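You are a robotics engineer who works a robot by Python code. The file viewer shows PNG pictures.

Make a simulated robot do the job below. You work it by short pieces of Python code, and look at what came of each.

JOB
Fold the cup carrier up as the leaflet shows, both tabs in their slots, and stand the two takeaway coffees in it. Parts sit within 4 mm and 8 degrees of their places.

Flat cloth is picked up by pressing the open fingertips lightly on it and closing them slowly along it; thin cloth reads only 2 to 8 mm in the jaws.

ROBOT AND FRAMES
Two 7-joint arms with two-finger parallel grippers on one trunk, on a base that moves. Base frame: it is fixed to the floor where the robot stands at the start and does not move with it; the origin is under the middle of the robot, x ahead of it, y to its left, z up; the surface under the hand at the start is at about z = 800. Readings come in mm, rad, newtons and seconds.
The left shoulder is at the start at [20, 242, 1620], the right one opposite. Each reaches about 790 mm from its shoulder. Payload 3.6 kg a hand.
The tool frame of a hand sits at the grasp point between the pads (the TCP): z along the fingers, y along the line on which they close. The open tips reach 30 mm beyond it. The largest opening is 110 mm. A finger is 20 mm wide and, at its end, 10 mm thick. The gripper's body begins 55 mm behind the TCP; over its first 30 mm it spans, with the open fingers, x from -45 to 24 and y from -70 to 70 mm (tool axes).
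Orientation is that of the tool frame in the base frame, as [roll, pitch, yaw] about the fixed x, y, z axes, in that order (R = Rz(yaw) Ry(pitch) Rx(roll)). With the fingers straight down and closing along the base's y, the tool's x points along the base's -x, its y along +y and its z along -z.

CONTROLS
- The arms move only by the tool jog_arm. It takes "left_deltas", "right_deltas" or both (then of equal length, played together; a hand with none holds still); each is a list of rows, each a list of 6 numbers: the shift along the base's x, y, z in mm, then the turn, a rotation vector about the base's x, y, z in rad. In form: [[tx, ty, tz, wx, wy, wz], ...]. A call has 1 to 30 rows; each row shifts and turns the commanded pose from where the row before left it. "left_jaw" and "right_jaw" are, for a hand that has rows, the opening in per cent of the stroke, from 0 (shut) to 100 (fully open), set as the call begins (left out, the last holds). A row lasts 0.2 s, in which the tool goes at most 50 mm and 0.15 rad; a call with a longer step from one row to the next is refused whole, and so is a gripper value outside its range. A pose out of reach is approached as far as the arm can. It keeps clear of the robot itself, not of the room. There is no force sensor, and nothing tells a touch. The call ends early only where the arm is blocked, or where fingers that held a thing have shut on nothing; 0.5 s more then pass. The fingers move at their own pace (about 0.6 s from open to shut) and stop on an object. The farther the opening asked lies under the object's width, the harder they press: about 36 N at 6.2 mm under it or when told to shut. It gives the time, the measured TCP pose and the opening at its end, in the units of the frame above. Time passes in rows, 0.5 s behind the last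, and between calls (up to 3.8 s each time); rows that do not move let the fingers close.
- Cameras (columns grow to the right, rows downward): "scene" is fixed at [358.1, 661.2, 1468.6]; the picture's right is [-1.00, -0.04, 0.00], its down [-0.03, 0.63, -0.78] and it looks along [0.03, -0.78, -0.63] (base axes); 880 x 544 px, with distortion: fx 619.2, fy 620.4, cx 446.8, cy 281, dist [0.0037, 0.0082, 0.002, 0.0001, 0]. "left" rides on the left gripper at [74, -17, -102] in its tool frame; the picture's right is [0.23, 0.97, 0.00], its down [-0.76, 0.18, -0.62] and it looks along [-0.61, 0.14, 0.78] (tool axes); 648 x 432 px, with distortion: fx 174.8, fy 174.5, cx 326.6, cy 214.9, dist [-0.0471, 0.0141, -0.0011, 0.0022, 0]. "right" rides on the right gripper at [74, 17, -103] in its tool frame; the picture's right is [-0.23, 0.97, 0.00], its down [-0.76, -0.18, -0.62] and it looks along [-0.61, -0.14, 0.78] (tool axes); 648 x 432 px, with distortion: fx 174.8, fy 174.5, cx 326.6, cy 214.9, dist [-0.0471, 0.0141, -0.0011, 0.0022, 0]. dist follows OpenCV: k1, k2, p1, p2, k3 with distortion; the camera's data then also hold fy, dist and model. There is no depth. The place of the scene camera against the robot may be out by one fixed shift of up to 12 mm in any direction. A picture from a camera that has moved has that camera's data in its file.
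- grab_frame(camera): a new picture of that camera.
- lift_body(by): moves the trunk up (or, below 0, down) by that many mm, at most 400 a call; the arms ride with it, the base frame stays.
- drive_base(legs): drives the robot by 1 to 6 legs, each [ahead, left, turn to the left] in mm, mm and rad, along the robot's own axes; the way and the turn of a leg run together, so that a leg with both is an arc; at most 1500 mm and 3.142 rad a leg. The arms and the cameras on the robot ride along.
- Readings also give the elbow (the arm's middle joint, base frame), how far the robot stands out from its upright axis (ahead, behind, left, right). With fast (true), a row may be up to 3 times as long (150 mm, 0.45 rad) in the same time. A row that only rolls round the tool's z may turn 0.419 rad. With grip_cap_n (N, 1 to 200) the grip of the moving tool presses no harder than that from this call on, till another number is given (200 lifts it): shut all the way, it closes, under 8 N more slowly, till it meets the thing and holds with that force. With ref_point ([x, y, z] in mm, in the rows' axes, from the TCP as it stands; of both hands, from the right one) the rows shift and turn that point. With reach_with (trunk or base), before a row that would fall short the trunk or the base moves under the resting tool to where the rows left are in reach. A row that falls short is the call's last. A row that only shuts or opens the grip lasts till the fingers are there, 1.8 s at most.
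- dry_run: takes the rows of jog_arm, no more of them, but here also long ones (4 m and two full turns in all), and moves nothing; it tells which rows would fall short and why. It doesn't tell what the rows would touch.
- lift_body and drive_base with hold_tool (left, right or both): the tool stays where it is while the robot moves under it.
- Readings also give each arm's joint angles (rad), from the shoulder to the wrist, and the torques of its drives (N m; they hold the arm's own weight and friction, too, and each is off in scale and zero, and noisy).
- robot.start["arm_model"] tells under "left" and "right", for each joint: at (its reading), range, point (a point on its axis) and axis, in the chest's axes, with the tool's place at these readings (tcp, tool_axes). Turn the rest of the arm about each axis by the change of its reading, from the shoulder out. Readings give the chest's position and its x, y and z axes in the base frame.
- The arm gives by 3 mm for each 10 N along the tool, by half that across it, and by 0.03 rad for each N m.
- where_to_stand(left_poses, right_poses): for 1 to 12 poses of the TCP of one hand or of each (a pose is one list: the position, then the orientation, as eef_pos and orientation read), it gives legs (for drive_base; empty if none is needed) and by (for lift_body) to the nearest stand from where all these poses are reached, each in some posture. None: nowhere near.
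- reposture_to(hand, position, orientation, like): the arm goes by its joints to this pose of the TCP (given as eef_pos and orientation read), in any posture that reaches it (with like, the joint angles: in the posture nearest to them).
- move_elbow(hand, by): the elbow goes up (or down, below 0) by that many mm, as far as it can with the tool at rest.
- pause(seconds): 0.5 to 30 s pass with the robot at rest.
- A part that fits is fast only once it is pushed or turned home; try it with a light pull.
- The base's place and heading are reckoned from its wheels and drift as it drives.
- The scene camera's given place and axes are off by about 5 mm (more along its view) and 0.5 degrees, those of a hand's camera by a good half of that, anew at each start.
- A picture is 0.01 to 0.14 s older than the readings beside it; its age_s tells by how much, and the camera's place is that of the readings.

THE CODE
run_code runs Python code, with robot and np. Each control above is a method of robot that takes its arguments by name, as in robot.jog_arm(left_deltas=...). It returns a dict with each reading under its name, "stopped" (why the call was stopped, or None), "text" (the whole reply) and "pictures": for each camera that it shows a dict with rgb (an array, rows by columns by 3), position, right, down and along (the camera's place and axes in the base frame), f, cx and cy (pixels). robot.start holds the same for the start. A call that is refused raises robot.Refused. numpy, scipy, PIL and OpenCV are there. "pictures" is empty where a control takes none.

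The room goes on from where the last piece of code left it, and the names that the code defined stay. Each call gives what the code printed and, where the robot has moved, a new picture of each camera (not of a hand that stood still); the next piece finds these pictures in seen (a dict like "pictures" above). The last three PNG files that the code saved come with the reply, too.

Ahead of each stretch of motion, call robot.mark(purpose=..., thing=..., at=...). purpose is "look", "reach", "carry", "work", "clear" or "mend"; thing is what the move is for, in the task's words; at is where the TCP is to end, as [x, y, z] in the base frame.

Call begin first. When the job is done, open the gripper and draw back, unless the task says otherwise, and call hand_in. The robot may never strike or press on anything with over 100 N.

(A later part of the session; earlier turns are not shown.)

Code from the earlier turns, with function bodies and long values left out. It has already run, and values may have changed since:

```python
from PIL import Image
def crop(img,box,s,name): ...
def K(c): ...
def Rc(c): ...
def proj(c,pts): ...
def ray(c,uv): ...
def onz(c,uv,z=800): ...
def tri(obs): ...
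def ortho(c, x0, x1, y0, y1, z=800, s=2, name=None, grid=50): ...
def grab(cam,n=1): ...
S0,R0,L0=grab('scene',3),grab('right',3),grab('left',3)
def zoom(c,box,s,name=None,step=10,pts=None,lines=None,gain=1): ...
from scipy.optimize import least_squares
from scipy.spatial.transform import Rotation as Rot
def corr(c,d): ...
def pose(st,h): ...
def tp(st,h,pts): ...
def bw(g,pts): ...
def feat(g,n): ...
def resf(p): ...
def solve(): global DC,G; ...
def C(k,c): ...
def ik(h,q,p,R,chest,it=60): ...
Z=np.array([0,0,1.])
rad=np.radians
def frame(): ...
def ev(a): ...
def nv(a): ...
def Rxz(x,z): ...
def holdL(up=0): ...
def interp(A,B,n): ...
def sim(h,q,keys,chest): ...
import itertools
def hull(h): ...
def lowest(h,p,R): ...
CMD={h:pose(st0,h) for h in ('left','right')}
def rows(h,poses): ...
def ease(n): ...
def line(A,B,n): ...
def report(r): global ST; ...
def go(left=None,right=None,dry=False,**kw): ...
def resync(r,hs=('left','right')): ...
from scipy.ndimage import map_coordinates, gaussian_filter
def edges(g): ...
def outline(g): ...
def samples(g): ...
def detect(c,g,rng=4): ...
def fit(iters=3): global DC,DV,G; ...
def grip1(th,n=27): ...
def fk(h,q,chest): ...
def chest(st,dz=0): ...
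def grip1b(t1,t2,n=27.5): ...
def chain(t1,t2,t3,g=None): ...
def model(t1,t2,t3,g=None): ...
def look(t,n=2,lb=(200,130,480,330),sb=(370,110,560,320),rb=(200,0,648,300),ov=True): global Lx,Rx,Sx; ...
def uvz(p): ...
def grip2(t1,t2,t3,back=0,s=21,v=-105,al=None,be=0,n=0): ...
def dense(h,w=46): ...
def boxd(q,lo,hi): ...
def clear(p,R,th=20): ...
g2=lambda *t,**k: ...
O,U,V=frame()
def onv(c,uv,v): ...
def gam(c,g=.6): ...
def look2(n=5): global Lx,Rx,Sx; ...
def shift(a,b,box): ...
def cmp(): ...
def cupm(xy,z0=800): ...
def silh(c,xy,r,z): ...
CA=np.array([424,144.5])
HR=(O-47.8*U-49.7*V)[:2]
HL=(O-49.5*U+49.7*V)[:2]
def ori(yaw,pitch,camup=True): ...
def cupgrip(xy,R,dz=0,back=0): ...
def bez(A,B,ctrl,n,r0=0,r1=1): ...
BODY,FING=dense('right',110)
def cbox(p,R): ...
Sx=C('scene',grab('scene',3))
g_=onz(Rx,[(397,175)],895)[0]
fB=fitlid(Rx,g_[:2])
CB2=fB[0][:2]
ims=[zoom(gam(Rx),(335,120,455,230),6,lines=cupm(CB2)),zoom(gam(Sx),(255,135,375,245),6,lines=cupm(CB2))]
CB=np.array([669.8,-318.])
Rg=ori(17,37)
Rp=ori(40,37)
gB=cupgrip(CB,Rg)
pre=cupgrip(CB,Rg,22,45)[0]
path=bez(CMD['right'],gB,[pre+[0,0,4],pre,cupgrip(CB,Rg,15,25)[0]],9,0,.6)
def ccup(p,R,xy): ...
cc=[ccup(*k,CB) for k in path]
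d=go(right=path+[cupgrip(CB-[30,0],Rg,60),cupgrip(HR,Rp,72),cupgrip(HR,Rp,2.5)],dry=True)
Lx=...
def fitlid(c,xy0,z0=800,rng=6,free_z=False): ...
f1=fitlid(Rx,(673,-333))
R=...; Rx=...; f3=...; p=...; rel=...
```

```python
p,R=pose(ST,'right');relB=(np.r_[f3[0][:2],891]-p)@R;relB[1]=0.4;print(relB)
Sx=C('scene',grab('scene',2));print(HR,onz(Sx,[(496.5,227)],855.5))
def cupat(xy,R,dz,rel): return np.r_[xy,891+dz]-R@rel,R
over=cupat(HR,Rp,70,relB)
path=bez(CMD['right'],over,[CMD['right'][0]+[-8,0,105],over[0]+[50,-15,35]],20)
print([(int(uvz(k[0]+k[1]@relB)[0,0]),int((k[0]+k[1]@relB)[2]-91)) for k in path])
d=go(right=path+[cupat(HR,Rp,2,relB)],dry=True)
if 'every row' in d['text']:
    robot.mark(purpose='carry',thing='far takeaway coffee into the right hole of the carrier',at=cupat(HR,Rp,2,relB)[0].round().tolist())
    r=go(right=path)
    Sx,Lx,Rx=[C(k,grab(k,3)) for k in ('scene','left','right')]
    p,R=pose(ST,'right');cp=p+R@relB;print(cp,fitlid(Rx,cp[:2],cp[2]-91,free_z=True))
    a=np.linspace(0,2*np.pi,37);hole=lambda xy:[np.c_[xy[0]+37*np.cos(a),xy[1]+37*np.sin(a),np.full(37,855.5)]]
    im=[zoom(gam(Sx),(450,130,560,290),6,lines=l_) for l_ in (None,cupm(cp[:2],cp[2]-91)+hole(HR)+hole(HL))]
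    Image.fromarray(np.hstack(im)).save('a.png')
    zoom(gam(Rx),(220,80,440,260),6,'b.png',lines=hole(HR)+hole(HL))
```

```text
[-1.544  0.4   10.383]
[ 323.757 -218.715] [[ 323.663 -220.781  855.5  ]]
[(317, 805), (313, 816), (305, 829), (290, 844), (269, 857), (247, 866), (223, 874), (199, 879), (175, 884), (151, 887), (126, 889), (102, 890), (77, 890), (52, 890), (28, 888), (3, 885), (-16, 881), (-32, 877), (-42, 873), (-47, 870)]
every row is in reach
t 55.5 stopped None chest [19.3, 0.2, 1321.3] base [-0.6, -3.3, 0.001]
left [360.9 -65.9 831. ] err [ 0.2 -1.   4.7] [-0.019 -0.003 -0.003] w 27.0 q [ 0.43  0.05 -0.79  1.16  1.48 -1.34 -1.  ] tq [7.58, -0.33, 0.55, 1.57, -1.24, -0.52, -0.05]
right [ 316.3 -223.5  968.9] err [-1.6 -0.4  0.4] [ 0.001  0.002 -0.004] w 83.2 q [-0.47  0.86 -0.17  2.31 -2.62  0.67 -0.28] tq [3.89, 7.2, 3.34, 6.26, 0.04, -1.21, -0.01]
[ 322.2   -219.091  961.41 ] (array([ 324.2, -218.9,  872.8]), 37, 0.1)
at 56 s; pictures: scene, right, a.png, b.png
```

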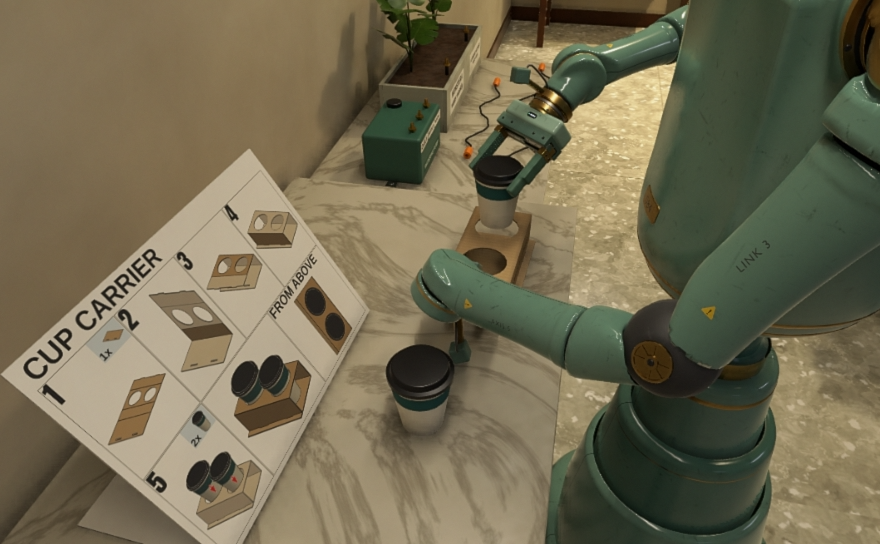

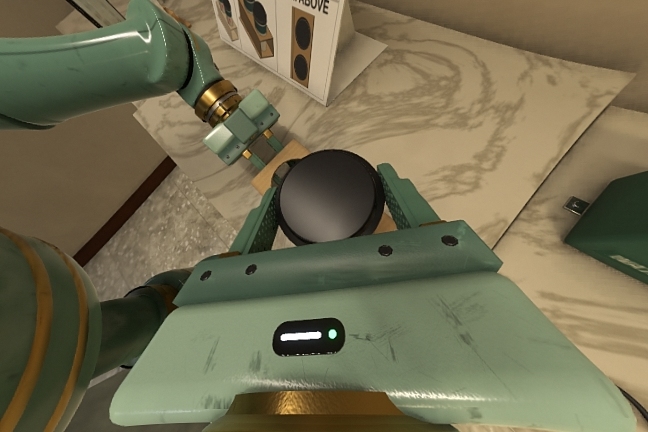

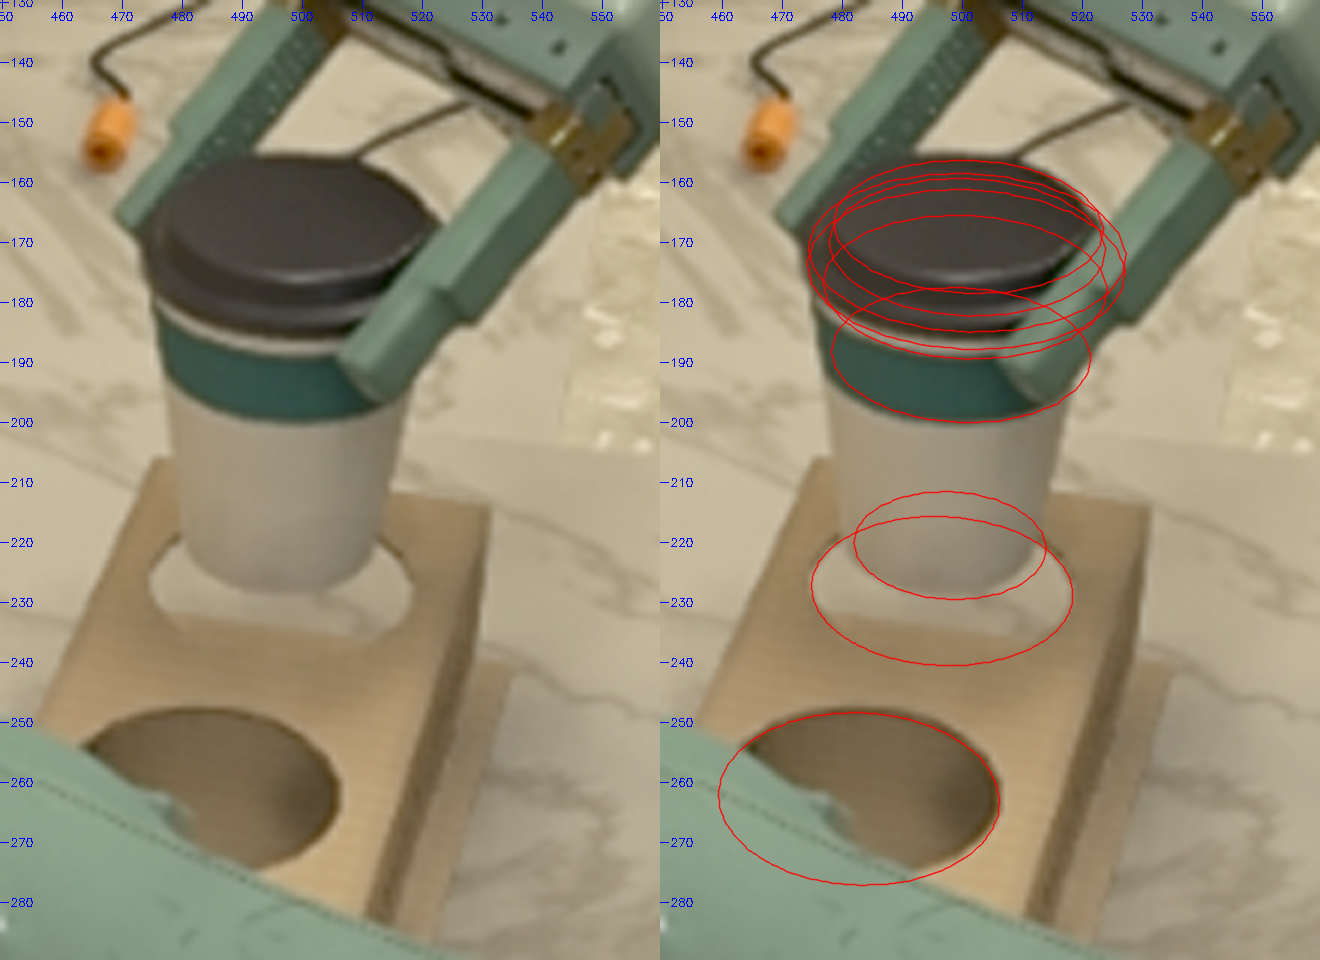

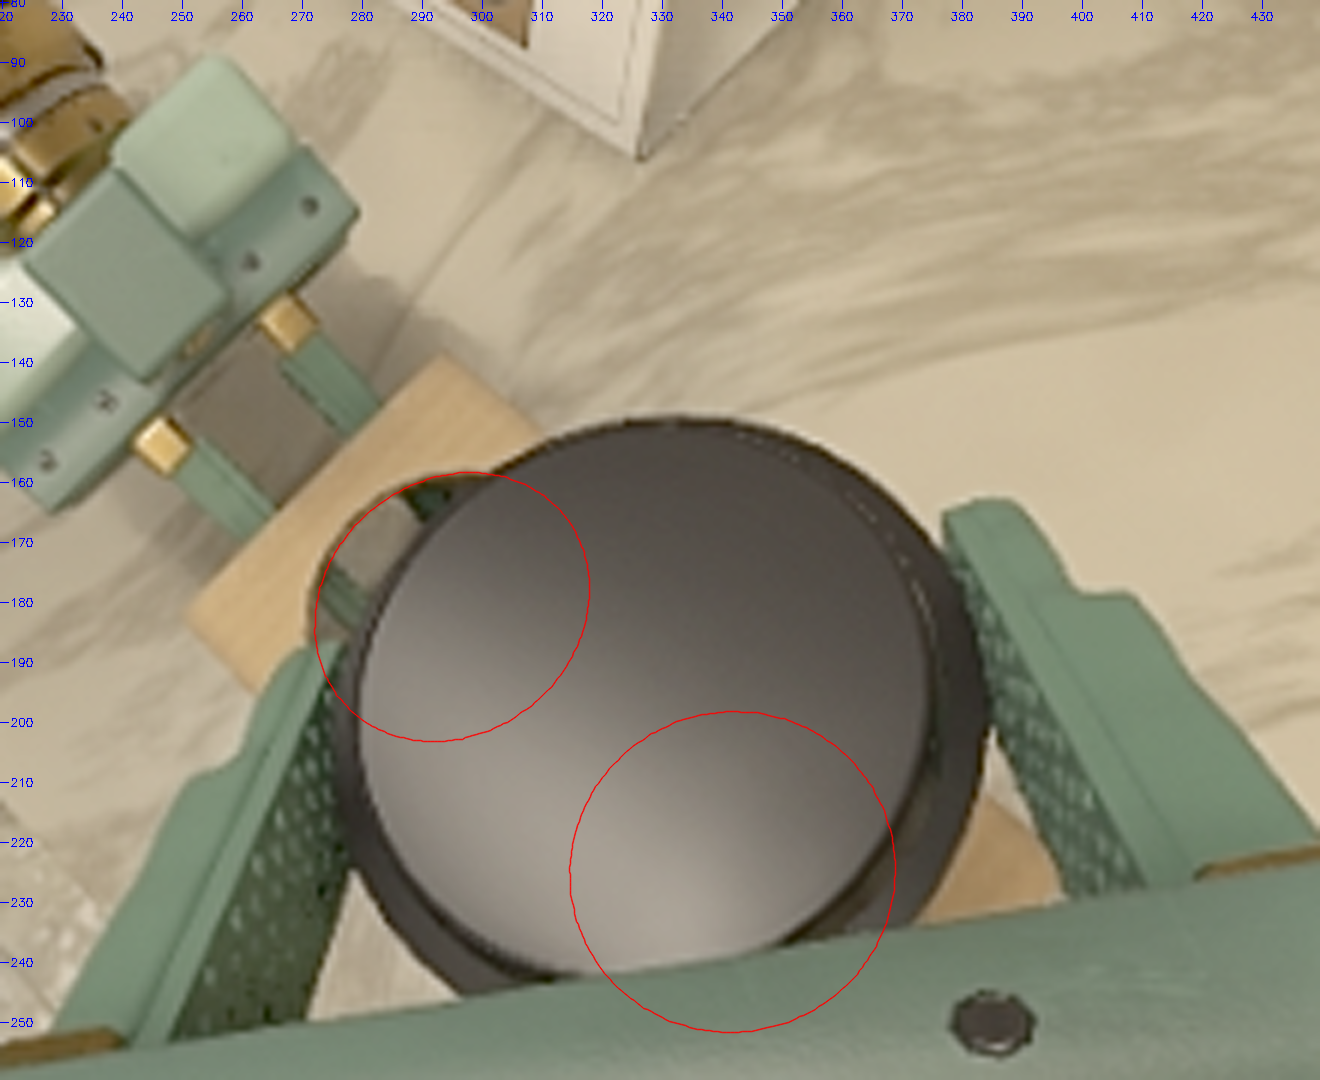

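```python
T=cupat(HR+[-0.6,0],Rp,1.3,relB)
r=go(right=line(CMD['right'],T,9))
Sx,Lx,Rx=[C(k,grab(k,3)) for k in ('scene','left','right')]
zoom(gam(Lx),(235,145,405,260),9,'a.png')
zoom(gam(Sx),(450,160,560,290),8,'b.png')
```

```text
t 57.6 stopped None chest [19.2, 0.3, 1321.4] base [-0.6, -3.3, 0.001]
left [360.9 -65.8 831. ] err [ 0.2 -0.9  4.7] [-0.019 -0.003 -0.003] w 27.0 q [ 0.43  0.05 -0.79  1.16  1.48 -1.34 -1.  ] tq [7.49, -0.75, 0.56, 1.46, -1.19, -0.55, -0.08]
right [ 317.  -222.3  901. ] err [-0.3  0.8  1.2] [ 0.002 -0.002 -0.002] w 83.2 q [-0.41  0.8  -0.31  2.08 -2.54  0.49 -0.39] tq [1.47, 7.84, 2.73, 4.7, 0.03, -0.54, -0.02]
at 58 s; pictures: scene, right, a.png, b.png
```

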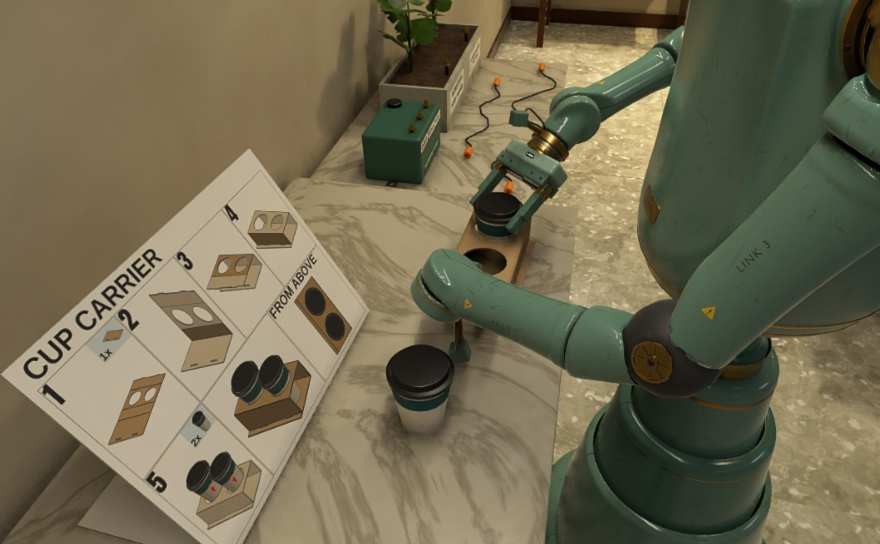

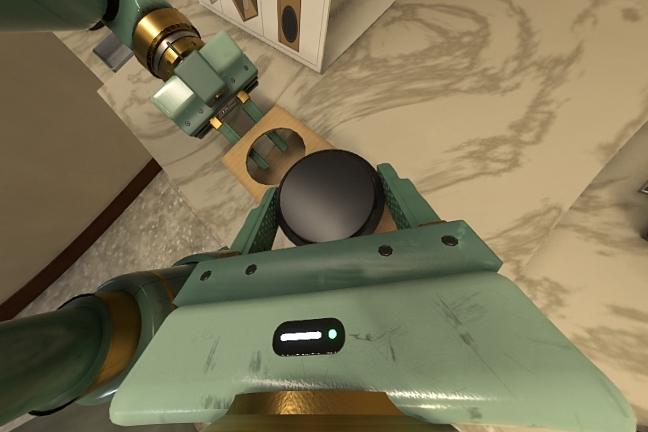

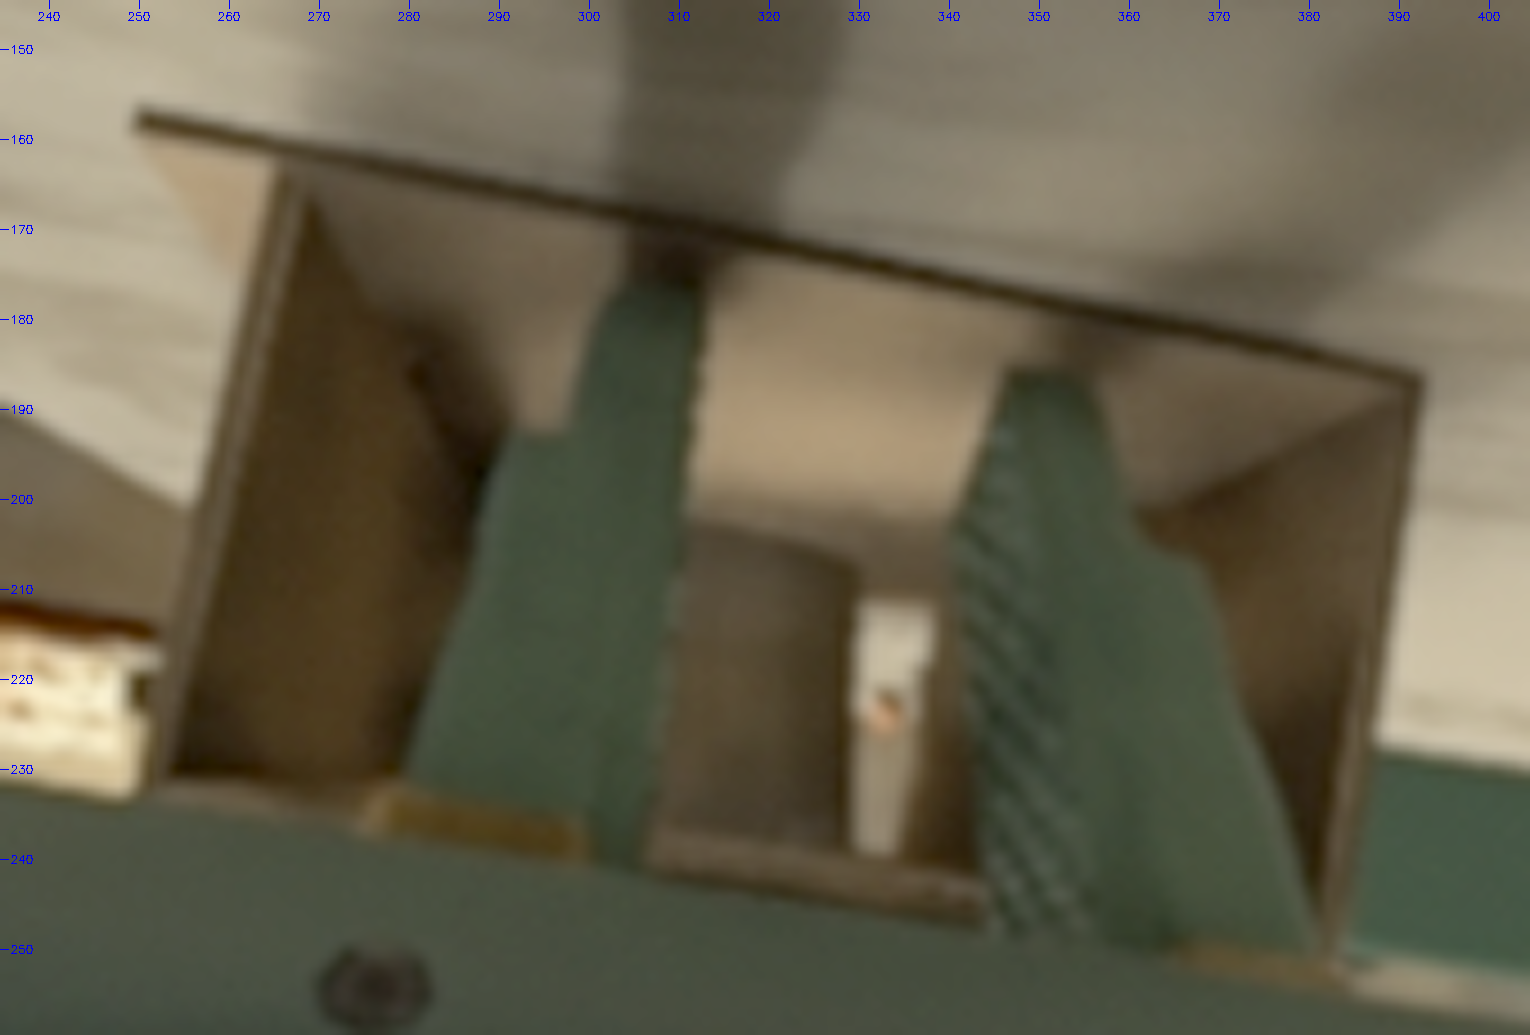

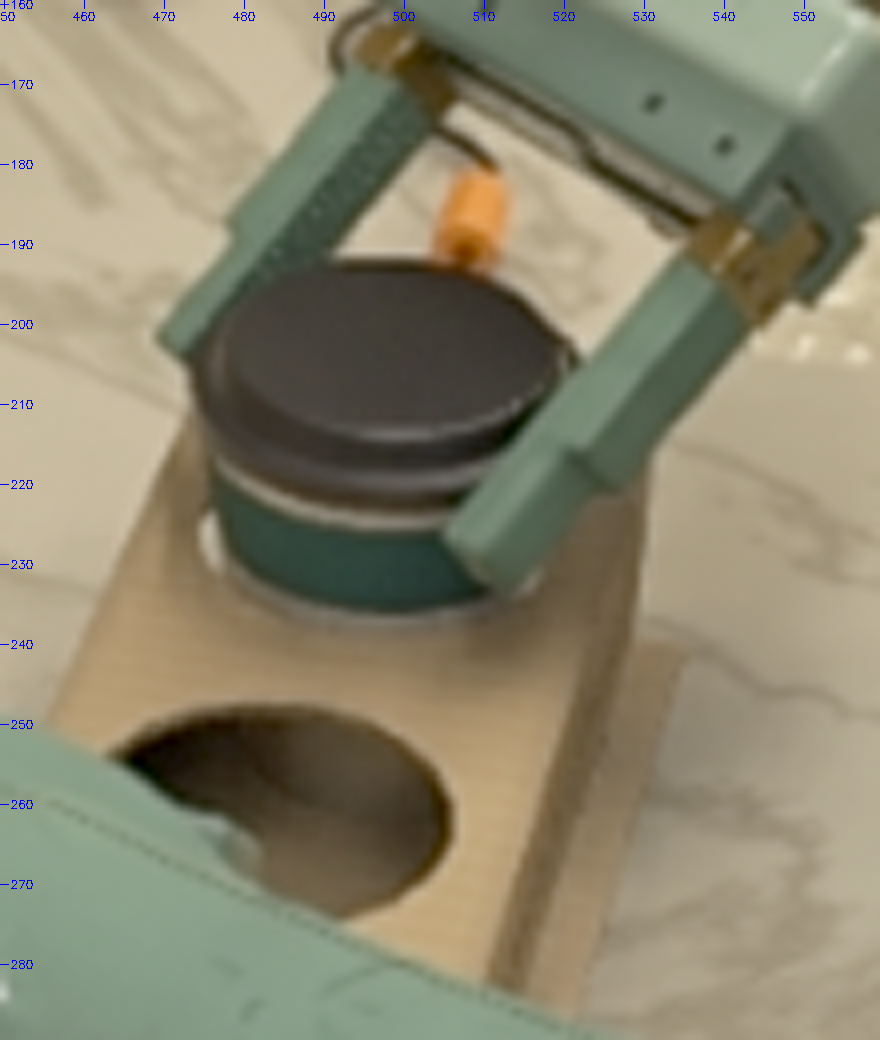

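```python
BL,FL=dense('left',27);FL=np.array(list(itertools.product([-10,10],[-26,26],np.linspace(-55,30,60))))
def ccupP(pts,xy):
    rr=np.linalg.norm(pts[:,:2]-xy,axis=1);z=pts[:,2]-800
    pr=np.array([(27,0),(29,15),(31,30),(33,45),(35,62),(37.8,83),(42.2,88.5),(42,93.5),(35.5,101.5),(25,101.5),(15,101.5),(5,101.5)])
    return round(np.hypot(rr[:,None]-pr[:,0],z[:,None]-pr[:,1]).min())
p,R=CMD['left'];tip0=p+30*R[:,2]
def outL(t):
    R2=Rot.from_rotvec(U*rad(20*t**1.25)).as_matrix()@R
    return tip0+(6.5+5*t)*Z+40*t*V-30*R2[:,2],R2
pl=[CMD['left'],outL(0)]+[outL(t) for t in ease(7)]
print(pl[-1][1][:,2],[(ccupP(k[0]+BL@k[1].T,CA),round(boxd(uvz(k[0]+np.vstack([BL,FL])@k[1].T),[-101,-105,49],[2,105.5,54]))) for k in pl])
pr_,Rr_=CMD['right'];park=(pr_-75*Rr_[:,2]+35*Z-45*V+20*U,Rr_)
pr=[CMD['right'],CMD['right']]+bez(CMD['right'],park,[pr_-45*Rr_[:,2]+25*Z],7)
print(park[0],[ccupP(k[0]+np.vstack([BODY,FING])@k[1].T-2.5*Z,HR) for k in pr])
print('cup A shift px',shift(S0,Sx,(382,342,440,415)))
d=go(left=pl,right=pr,dry=True)
if 'every row' in d['text'] and pl[-1][1][2,2]<-.85 and min(ccupP(k[0]+BL@k[1].T,CA) for k in pl)>=11:
    robot.mark(purpose='clear',thing='first takeaway coffee and cup carrier',at=park[0].round().tolist())
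    r=go(left=pl,right=pr,right_jaw=100)
```

```text
[-0.104 -0.41  -0.906] [(27, 10), (31, 5), (32, 7), (27, 9), (24, 12), (16, 15), (11, 19), (13, 23), (17, 24)]
[ 279.475 -310.217  979.918] [13, 13, 13, 12, 20, 31, 44, 58, 64]
cup A shift px [ 0.09 -0.04  0.94]
every row is in reach
t 60.1 stopped None chest [20.0, -0.6, 1321.8] base [-0.6, -3.3, 0.001]
left [368.  -34.9 844.7] err [-0.5 -0.5  0.9] [-0.002 -0.001  0.002] w 27.0 q [ 0.5   0.11 -0.93  1.37  1.24 -1.56 -0.55] tq [12.61, -4.32, 3.05, 5.0, 0.42, 0.26, 0.03]
right [ 278.8 -309.9  980.6] err [-0.7  0.3  0.7] [ 0.003 -0.001 -0.   ] w 109.8 q [-1.08  1.21  0.28  2.27 -2.13  0.16 -0.31] tq [2.24, 4.83, 3.15, 3.69, -0.04, -0.72, -0.05]
at 60 s; pictures: scene, right, left
```

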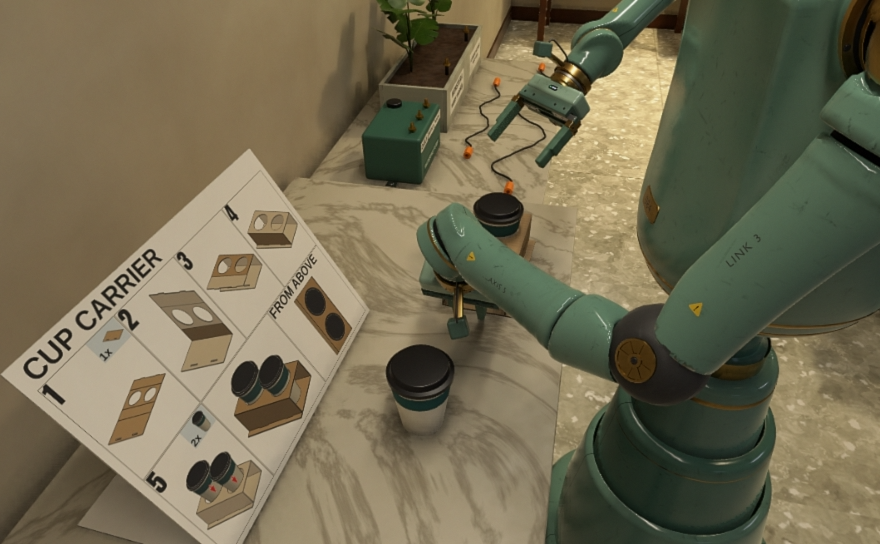

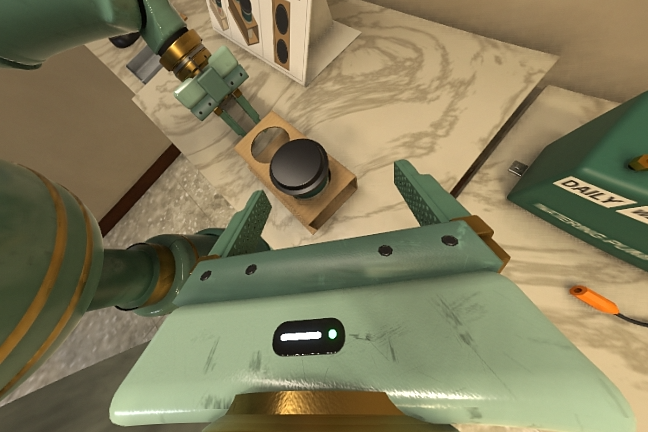

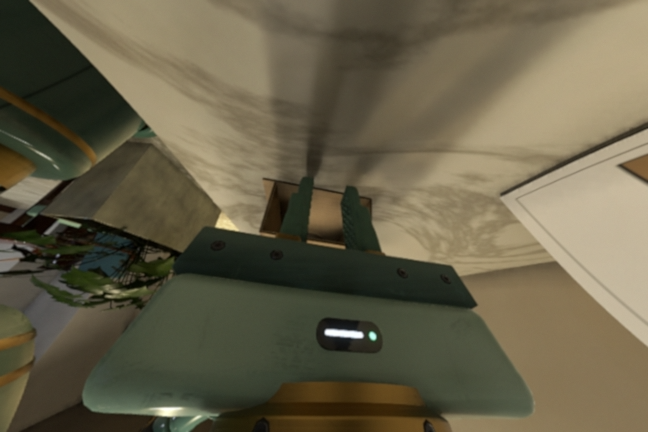

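```python
RL=CMD['left'][1];rel0=np.array([0,0,12.])
gA=cupat(CA,RL,0,rel0);preA=cupat(CA-10*V[:2],RL,45,rel0)
BL,FL=dense('left',110)
p=CMD['left'][0]
path=bez(CMD['left'],preA,[p+125*Z,preA[0]-90*V+45*Z],11)
cc=[(ccupP(k[0]+np.vstack([BL,FL])@k[1].T,CA),round(boxd(uvz(k[0]+np.vstack([BL,FL])@k[1].T),[-114,-105,-3],[2,105.5,54]))) for k in path+[gA]];print(cc)
d=go(left=path+[gA,cupat(CA,RL,60,rel0),cupat(HL,RL,70,rel0),cupat(HL,RL,1.5,rel0)],dry=True)
if 'every row' in d['text'] and np.min(cc)>=11:
    robot.mark(purpose='reach',thing='near takeaway coffee',at=gA[0].round().tolist())
    r=go(left=path,left_jaw=100)
    Sx,Lx,Rx=[C(k,grab(k,3)) for k in ('scene','left','right')]
    fA=fitlid(Lx,CA);print(fA,fitlid(Lx,CA,free_z=True),'cup in carrier',fitlid(Rx,HR,802.5),fitlid(Sx,HR,802.5,rng=4))
    zoom(gam(Lx),(230,100,430,260),6,'a.png',lines=cupm(fA[0][:2]))
    zoom(gam(Rx),(225,100,370,240),8,'b.png',lines=hole(HL)+hole(HR))
    zoom(gam(Sx),(425,180,555,330),7,'c.png',lines=hole(HL))
```

```text
[(23, 13), (39, 15), (60, 31), (82, 60), (102, 89), (99, 116), (79, 140), (59, 163), (40, 185), (29, 199), (24, 206), (14, 206)]
every row is in reach
t 62.7 stopped None chest [20.0, -0.3, 1321.3] base [-0.6, -3.3, 0.001]
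left [422.6 139.2 946.1] err [-0.1 -0.5 -0.8] [-0.002 -0.001  0.002] w 109.3 q [ 0.58  0.51 -0.69  1.65  1.73 -1.91 -0.52] tq [13.46, 2.12, 4.83, 4.24, 0.28, 0.38, 0.04]
right [ 278.7 -309.6  980.5] err [-0.8  0.6  0.6] [ 0.002 -0.002 -0.002] w 109.8 q [-1.08  1.21  0.28  2.28 -2.13  0.17 -0.31] tq [2.31, 4.64, 3.34, 3.66, 0.0, -0.76, -0.03]
(array([425.4, 145.5, 800. ]), 59, 0.3) (array([425.3, 144.8, 799.2]), 58, 0.12) cup in carrier (array([ 323.2, -216.6,  802.5]), 57, 0.1) (array([ 322.9, -220.3,  802.5]), 68, 0.1)
at 63 s; pictures: scene, left, a.png, b.png, c.png
```

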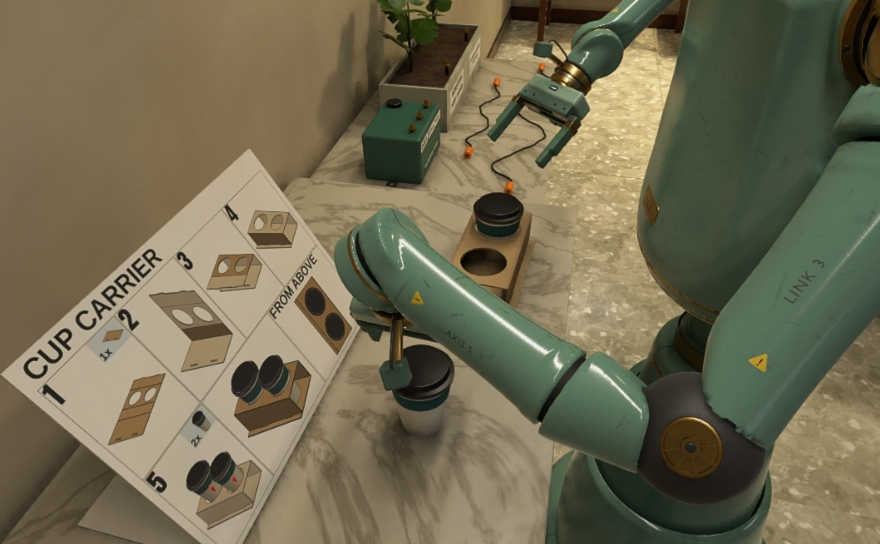

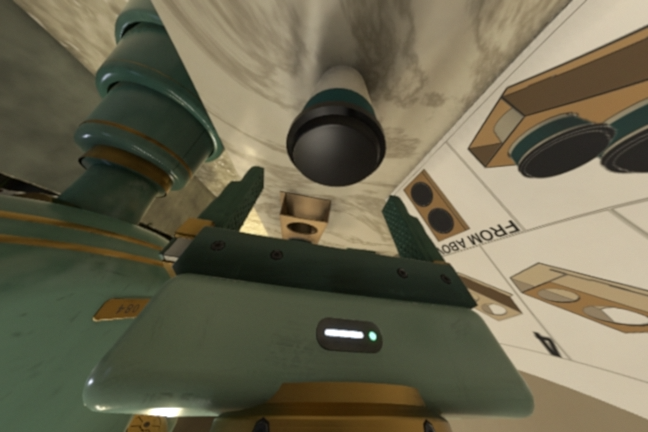

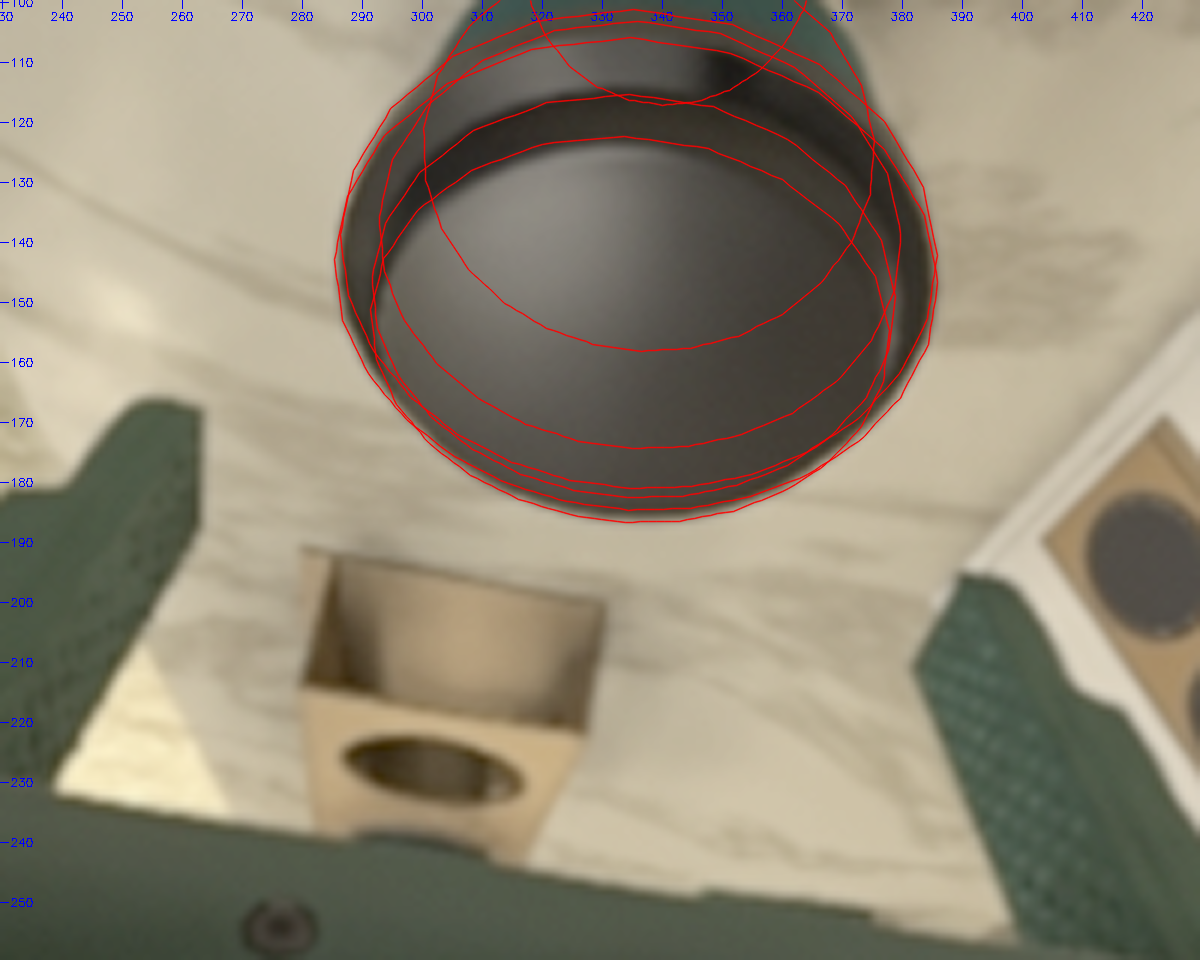

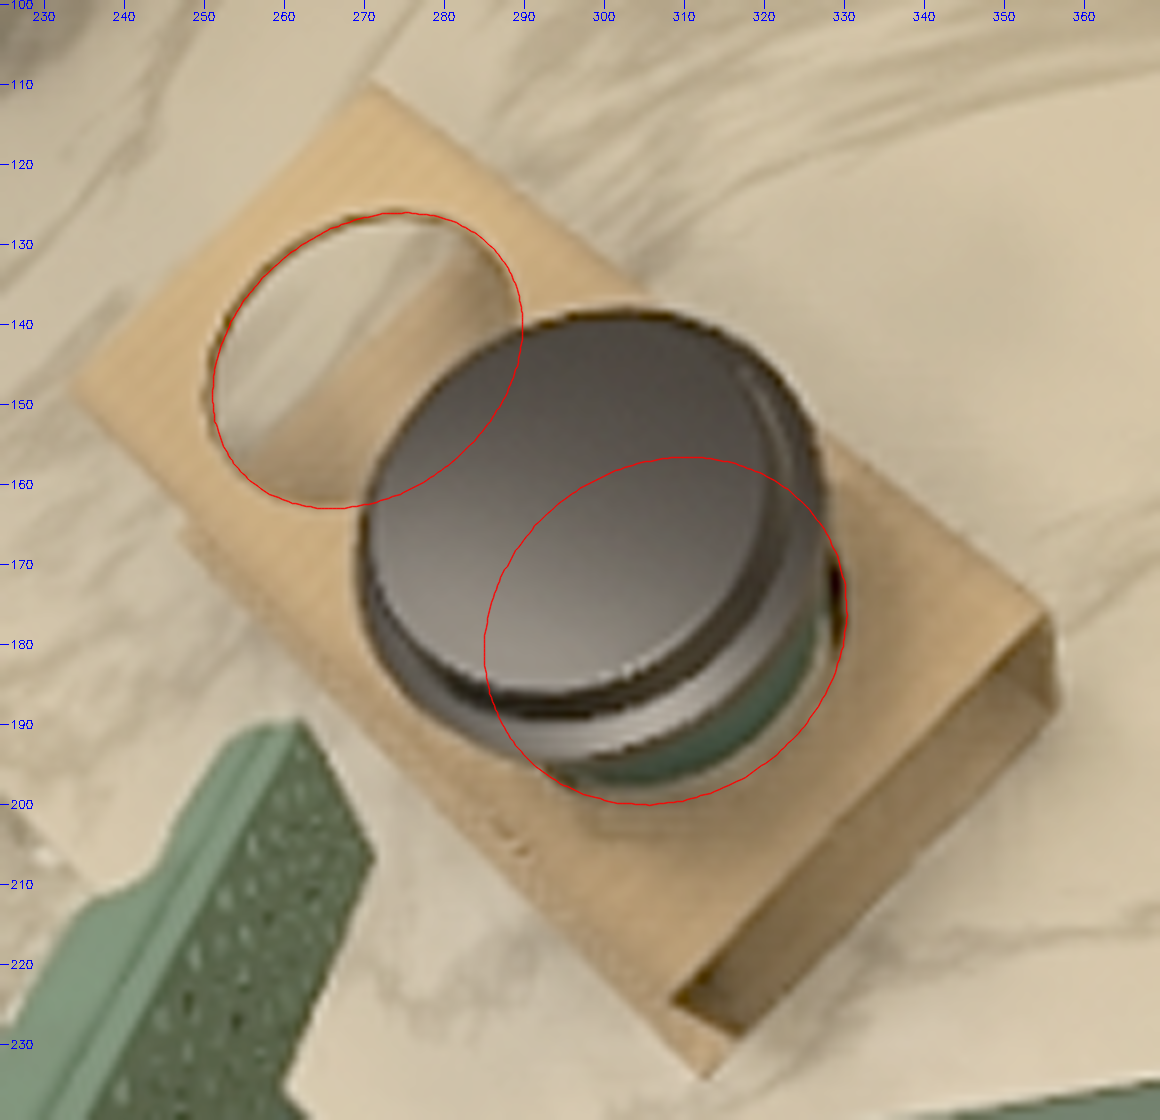

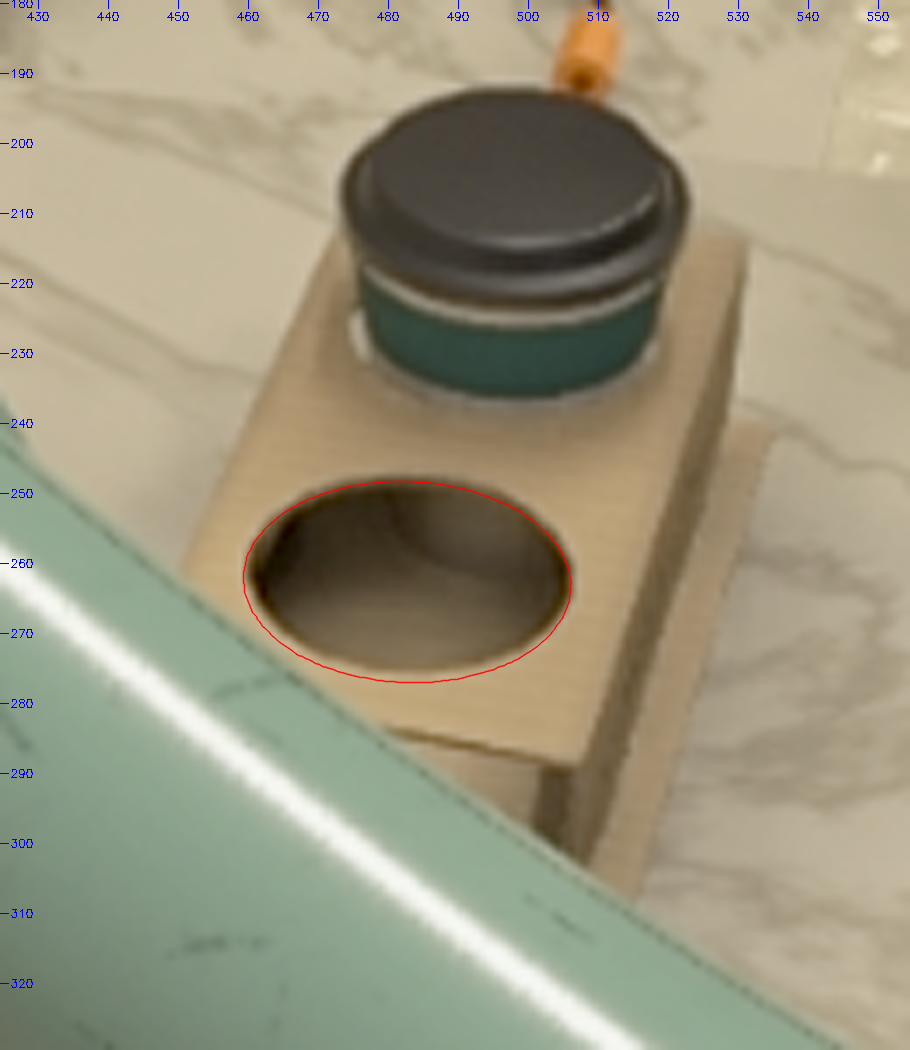

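```python
CA=np.array([425.2,144.8]);HL=np.array([346.3,-122.0])
gA=cupat(CA,RL,-.5,rel0)
r=go(left=line(CMD['left'],gA,5))
Lx=C('left',grab('left',2));f2=fitlid(Lx,CA,799.5,rng=10)
p,R=pose(ST,'left');rel=(np.r_[f2[0][:2],890.5]-p)@R;print(f2,rel)
if f2[1]>25 and abs(rel[1])<3 and abs(rel[0])<4:
    r=go(left=[CMD['left']],left_jaw=0,grip_cap_n=14)
    Lx=C('left',grab('left',2));f3=fitlid(Lx,CA,799.5)
    p,R=pose(ST,'left');relA=(np.r_[f3[0][:2],891]-p)@R;print(f3,relA);relA[1]*=.3
    if 81<r['left_gripper_width']<85.5 and f3[1]>20:
        over=cupat(HL,RL,70,relA)
        path=bez(CMD['left'],over,[CMD['left'][0]+95*Z,over[0]+35*V+35*Z],17)
        print([(int(uvz(k[0]+k[1]@relA)[0,1]),int((k[0]+k[1]@relA)[2]-91)) for k in path])
        robot.mark(purpose='carry',thing='near takeaway coffee into the left hole of the carrier',at=cupat(HL,RL,2,relA)[0].round().tolist())
        r=go(left=path)
        Sx,Lx,Rx=[C(k,grab(k,3)) for k in ('scene','left','right')]
        p,R=pose(ST,'left');cp=p+R@relA;print(cp,fitlid(Lx,cp[:2],cp[2]-91,free_z=True))
        ln=cupm(cp[:2],cp[2]-91)[:4]+hole(HL)
        zoom(gam(Lx),(230,60,430,260),6,'a.png',lines=ln)
        zoom(gam(Rx),(150,50,370,240),6,'b.png',lines=ln)
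        zoom(gam(Sx),(425,170,555,330),7,'c.png',lines=ln)
```

```text
t 64.0 stopped None chest [20.0, -0.4, 1321.3] base [-0.6, -3.3, 0.001]
left [425.8 148.6 899.7] err [-0.6 -1.1 -1.7] [-0.002 -0.001  0.002] w 109.3 q [ 0.53  0.47 -0.67  1.52  1.63 -1.81 -0.69] tq [13.04, 2.23, 4.54, 4.88, 0.29, 0.36, 0.08]
right [ 278.7 -309.8  980.4] err [-0.8  0.4  0.5] [ 0.002 -0.002 -0.002] w 109.8 q [-1.08  1.21  0.28  2.28 -2.13  0.17 -0.31] tq [1.79, 5.57, 3.4, 3.73, 0.05, -0.85, -0.03]
(array([425.4, 145.6, 799.5]), 62, 0.51) [1.18  0.329 9.607]
t 65.8 stopped None chest [19.7, -0.4, 1321.3] base [-0.6, -3.3, 0.001]
left [426.3 148.8 901. ] err [-0.1 -0.9 -0.4] [-0.002  0.001  0.002] w 83.6 q [ 0.53  0.47 -0.67  1.52  1.63 -1.81 -0.69] tq [13.4, 1.89, 4.41, 4.28, 0.23, 0.35, 0.0]
right [ 278.5 -309.8  980.5] err [-1.   0.4  0.6] [ 0.002 -0.002 -0.002] w 109.8 q [-1.08  1.21  0.28  2.28 -2.13  0.17 -0.31] tq [1.87, 5.26, 3.35, 3.72, 0.03, -0.82, -0.02]
(array([426.6, 144.3, 799.5]), 40, 0.41) [ 0.358  1.392 10.875]
[(328, 806), (325, 817), (317, 832), (301, 848), (282, 860), (261, 869), (239, 876), (217, 881), (194, 885), (171, 887), (148, 888), (125, 888), (103, 886), (81, 883), (64, 878), (54, 873), (49, 870)]
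t 69.6 stopped None chest [20.1, -0.7, 1321.3] base [-0.6, -3.3, 0.001]
left [ 346.9 -118.   970.3] err [-0.  -0.2 -0.7] [0.    0.    0.002] w 83.6 q [ 0.68 -0.03 -1.04  1.57  1.41 -1.87 -0.05] tq [13.02, -5.96, 4.33, 5.86, 0.4, 0.57, 0.05]
right [ 278.8 -309.9  980.4] err [-0.7  0.3  0.5] [ 0.002 -0.002 -0.002] w 109.8 q [-1.08  1.21  0.28  2.28 -2.13  0.17 -0.31] tq [1.27, 5.89, 3.36, 3.71, 0.06, -0.89, -0.01]
[ 346.26  -122.241  960.291] (array([ 346.8, -121.4,  869.8]), 41, 0.31)
at 70 s; pictures: scene, left, a.png, b.png, c.png
```

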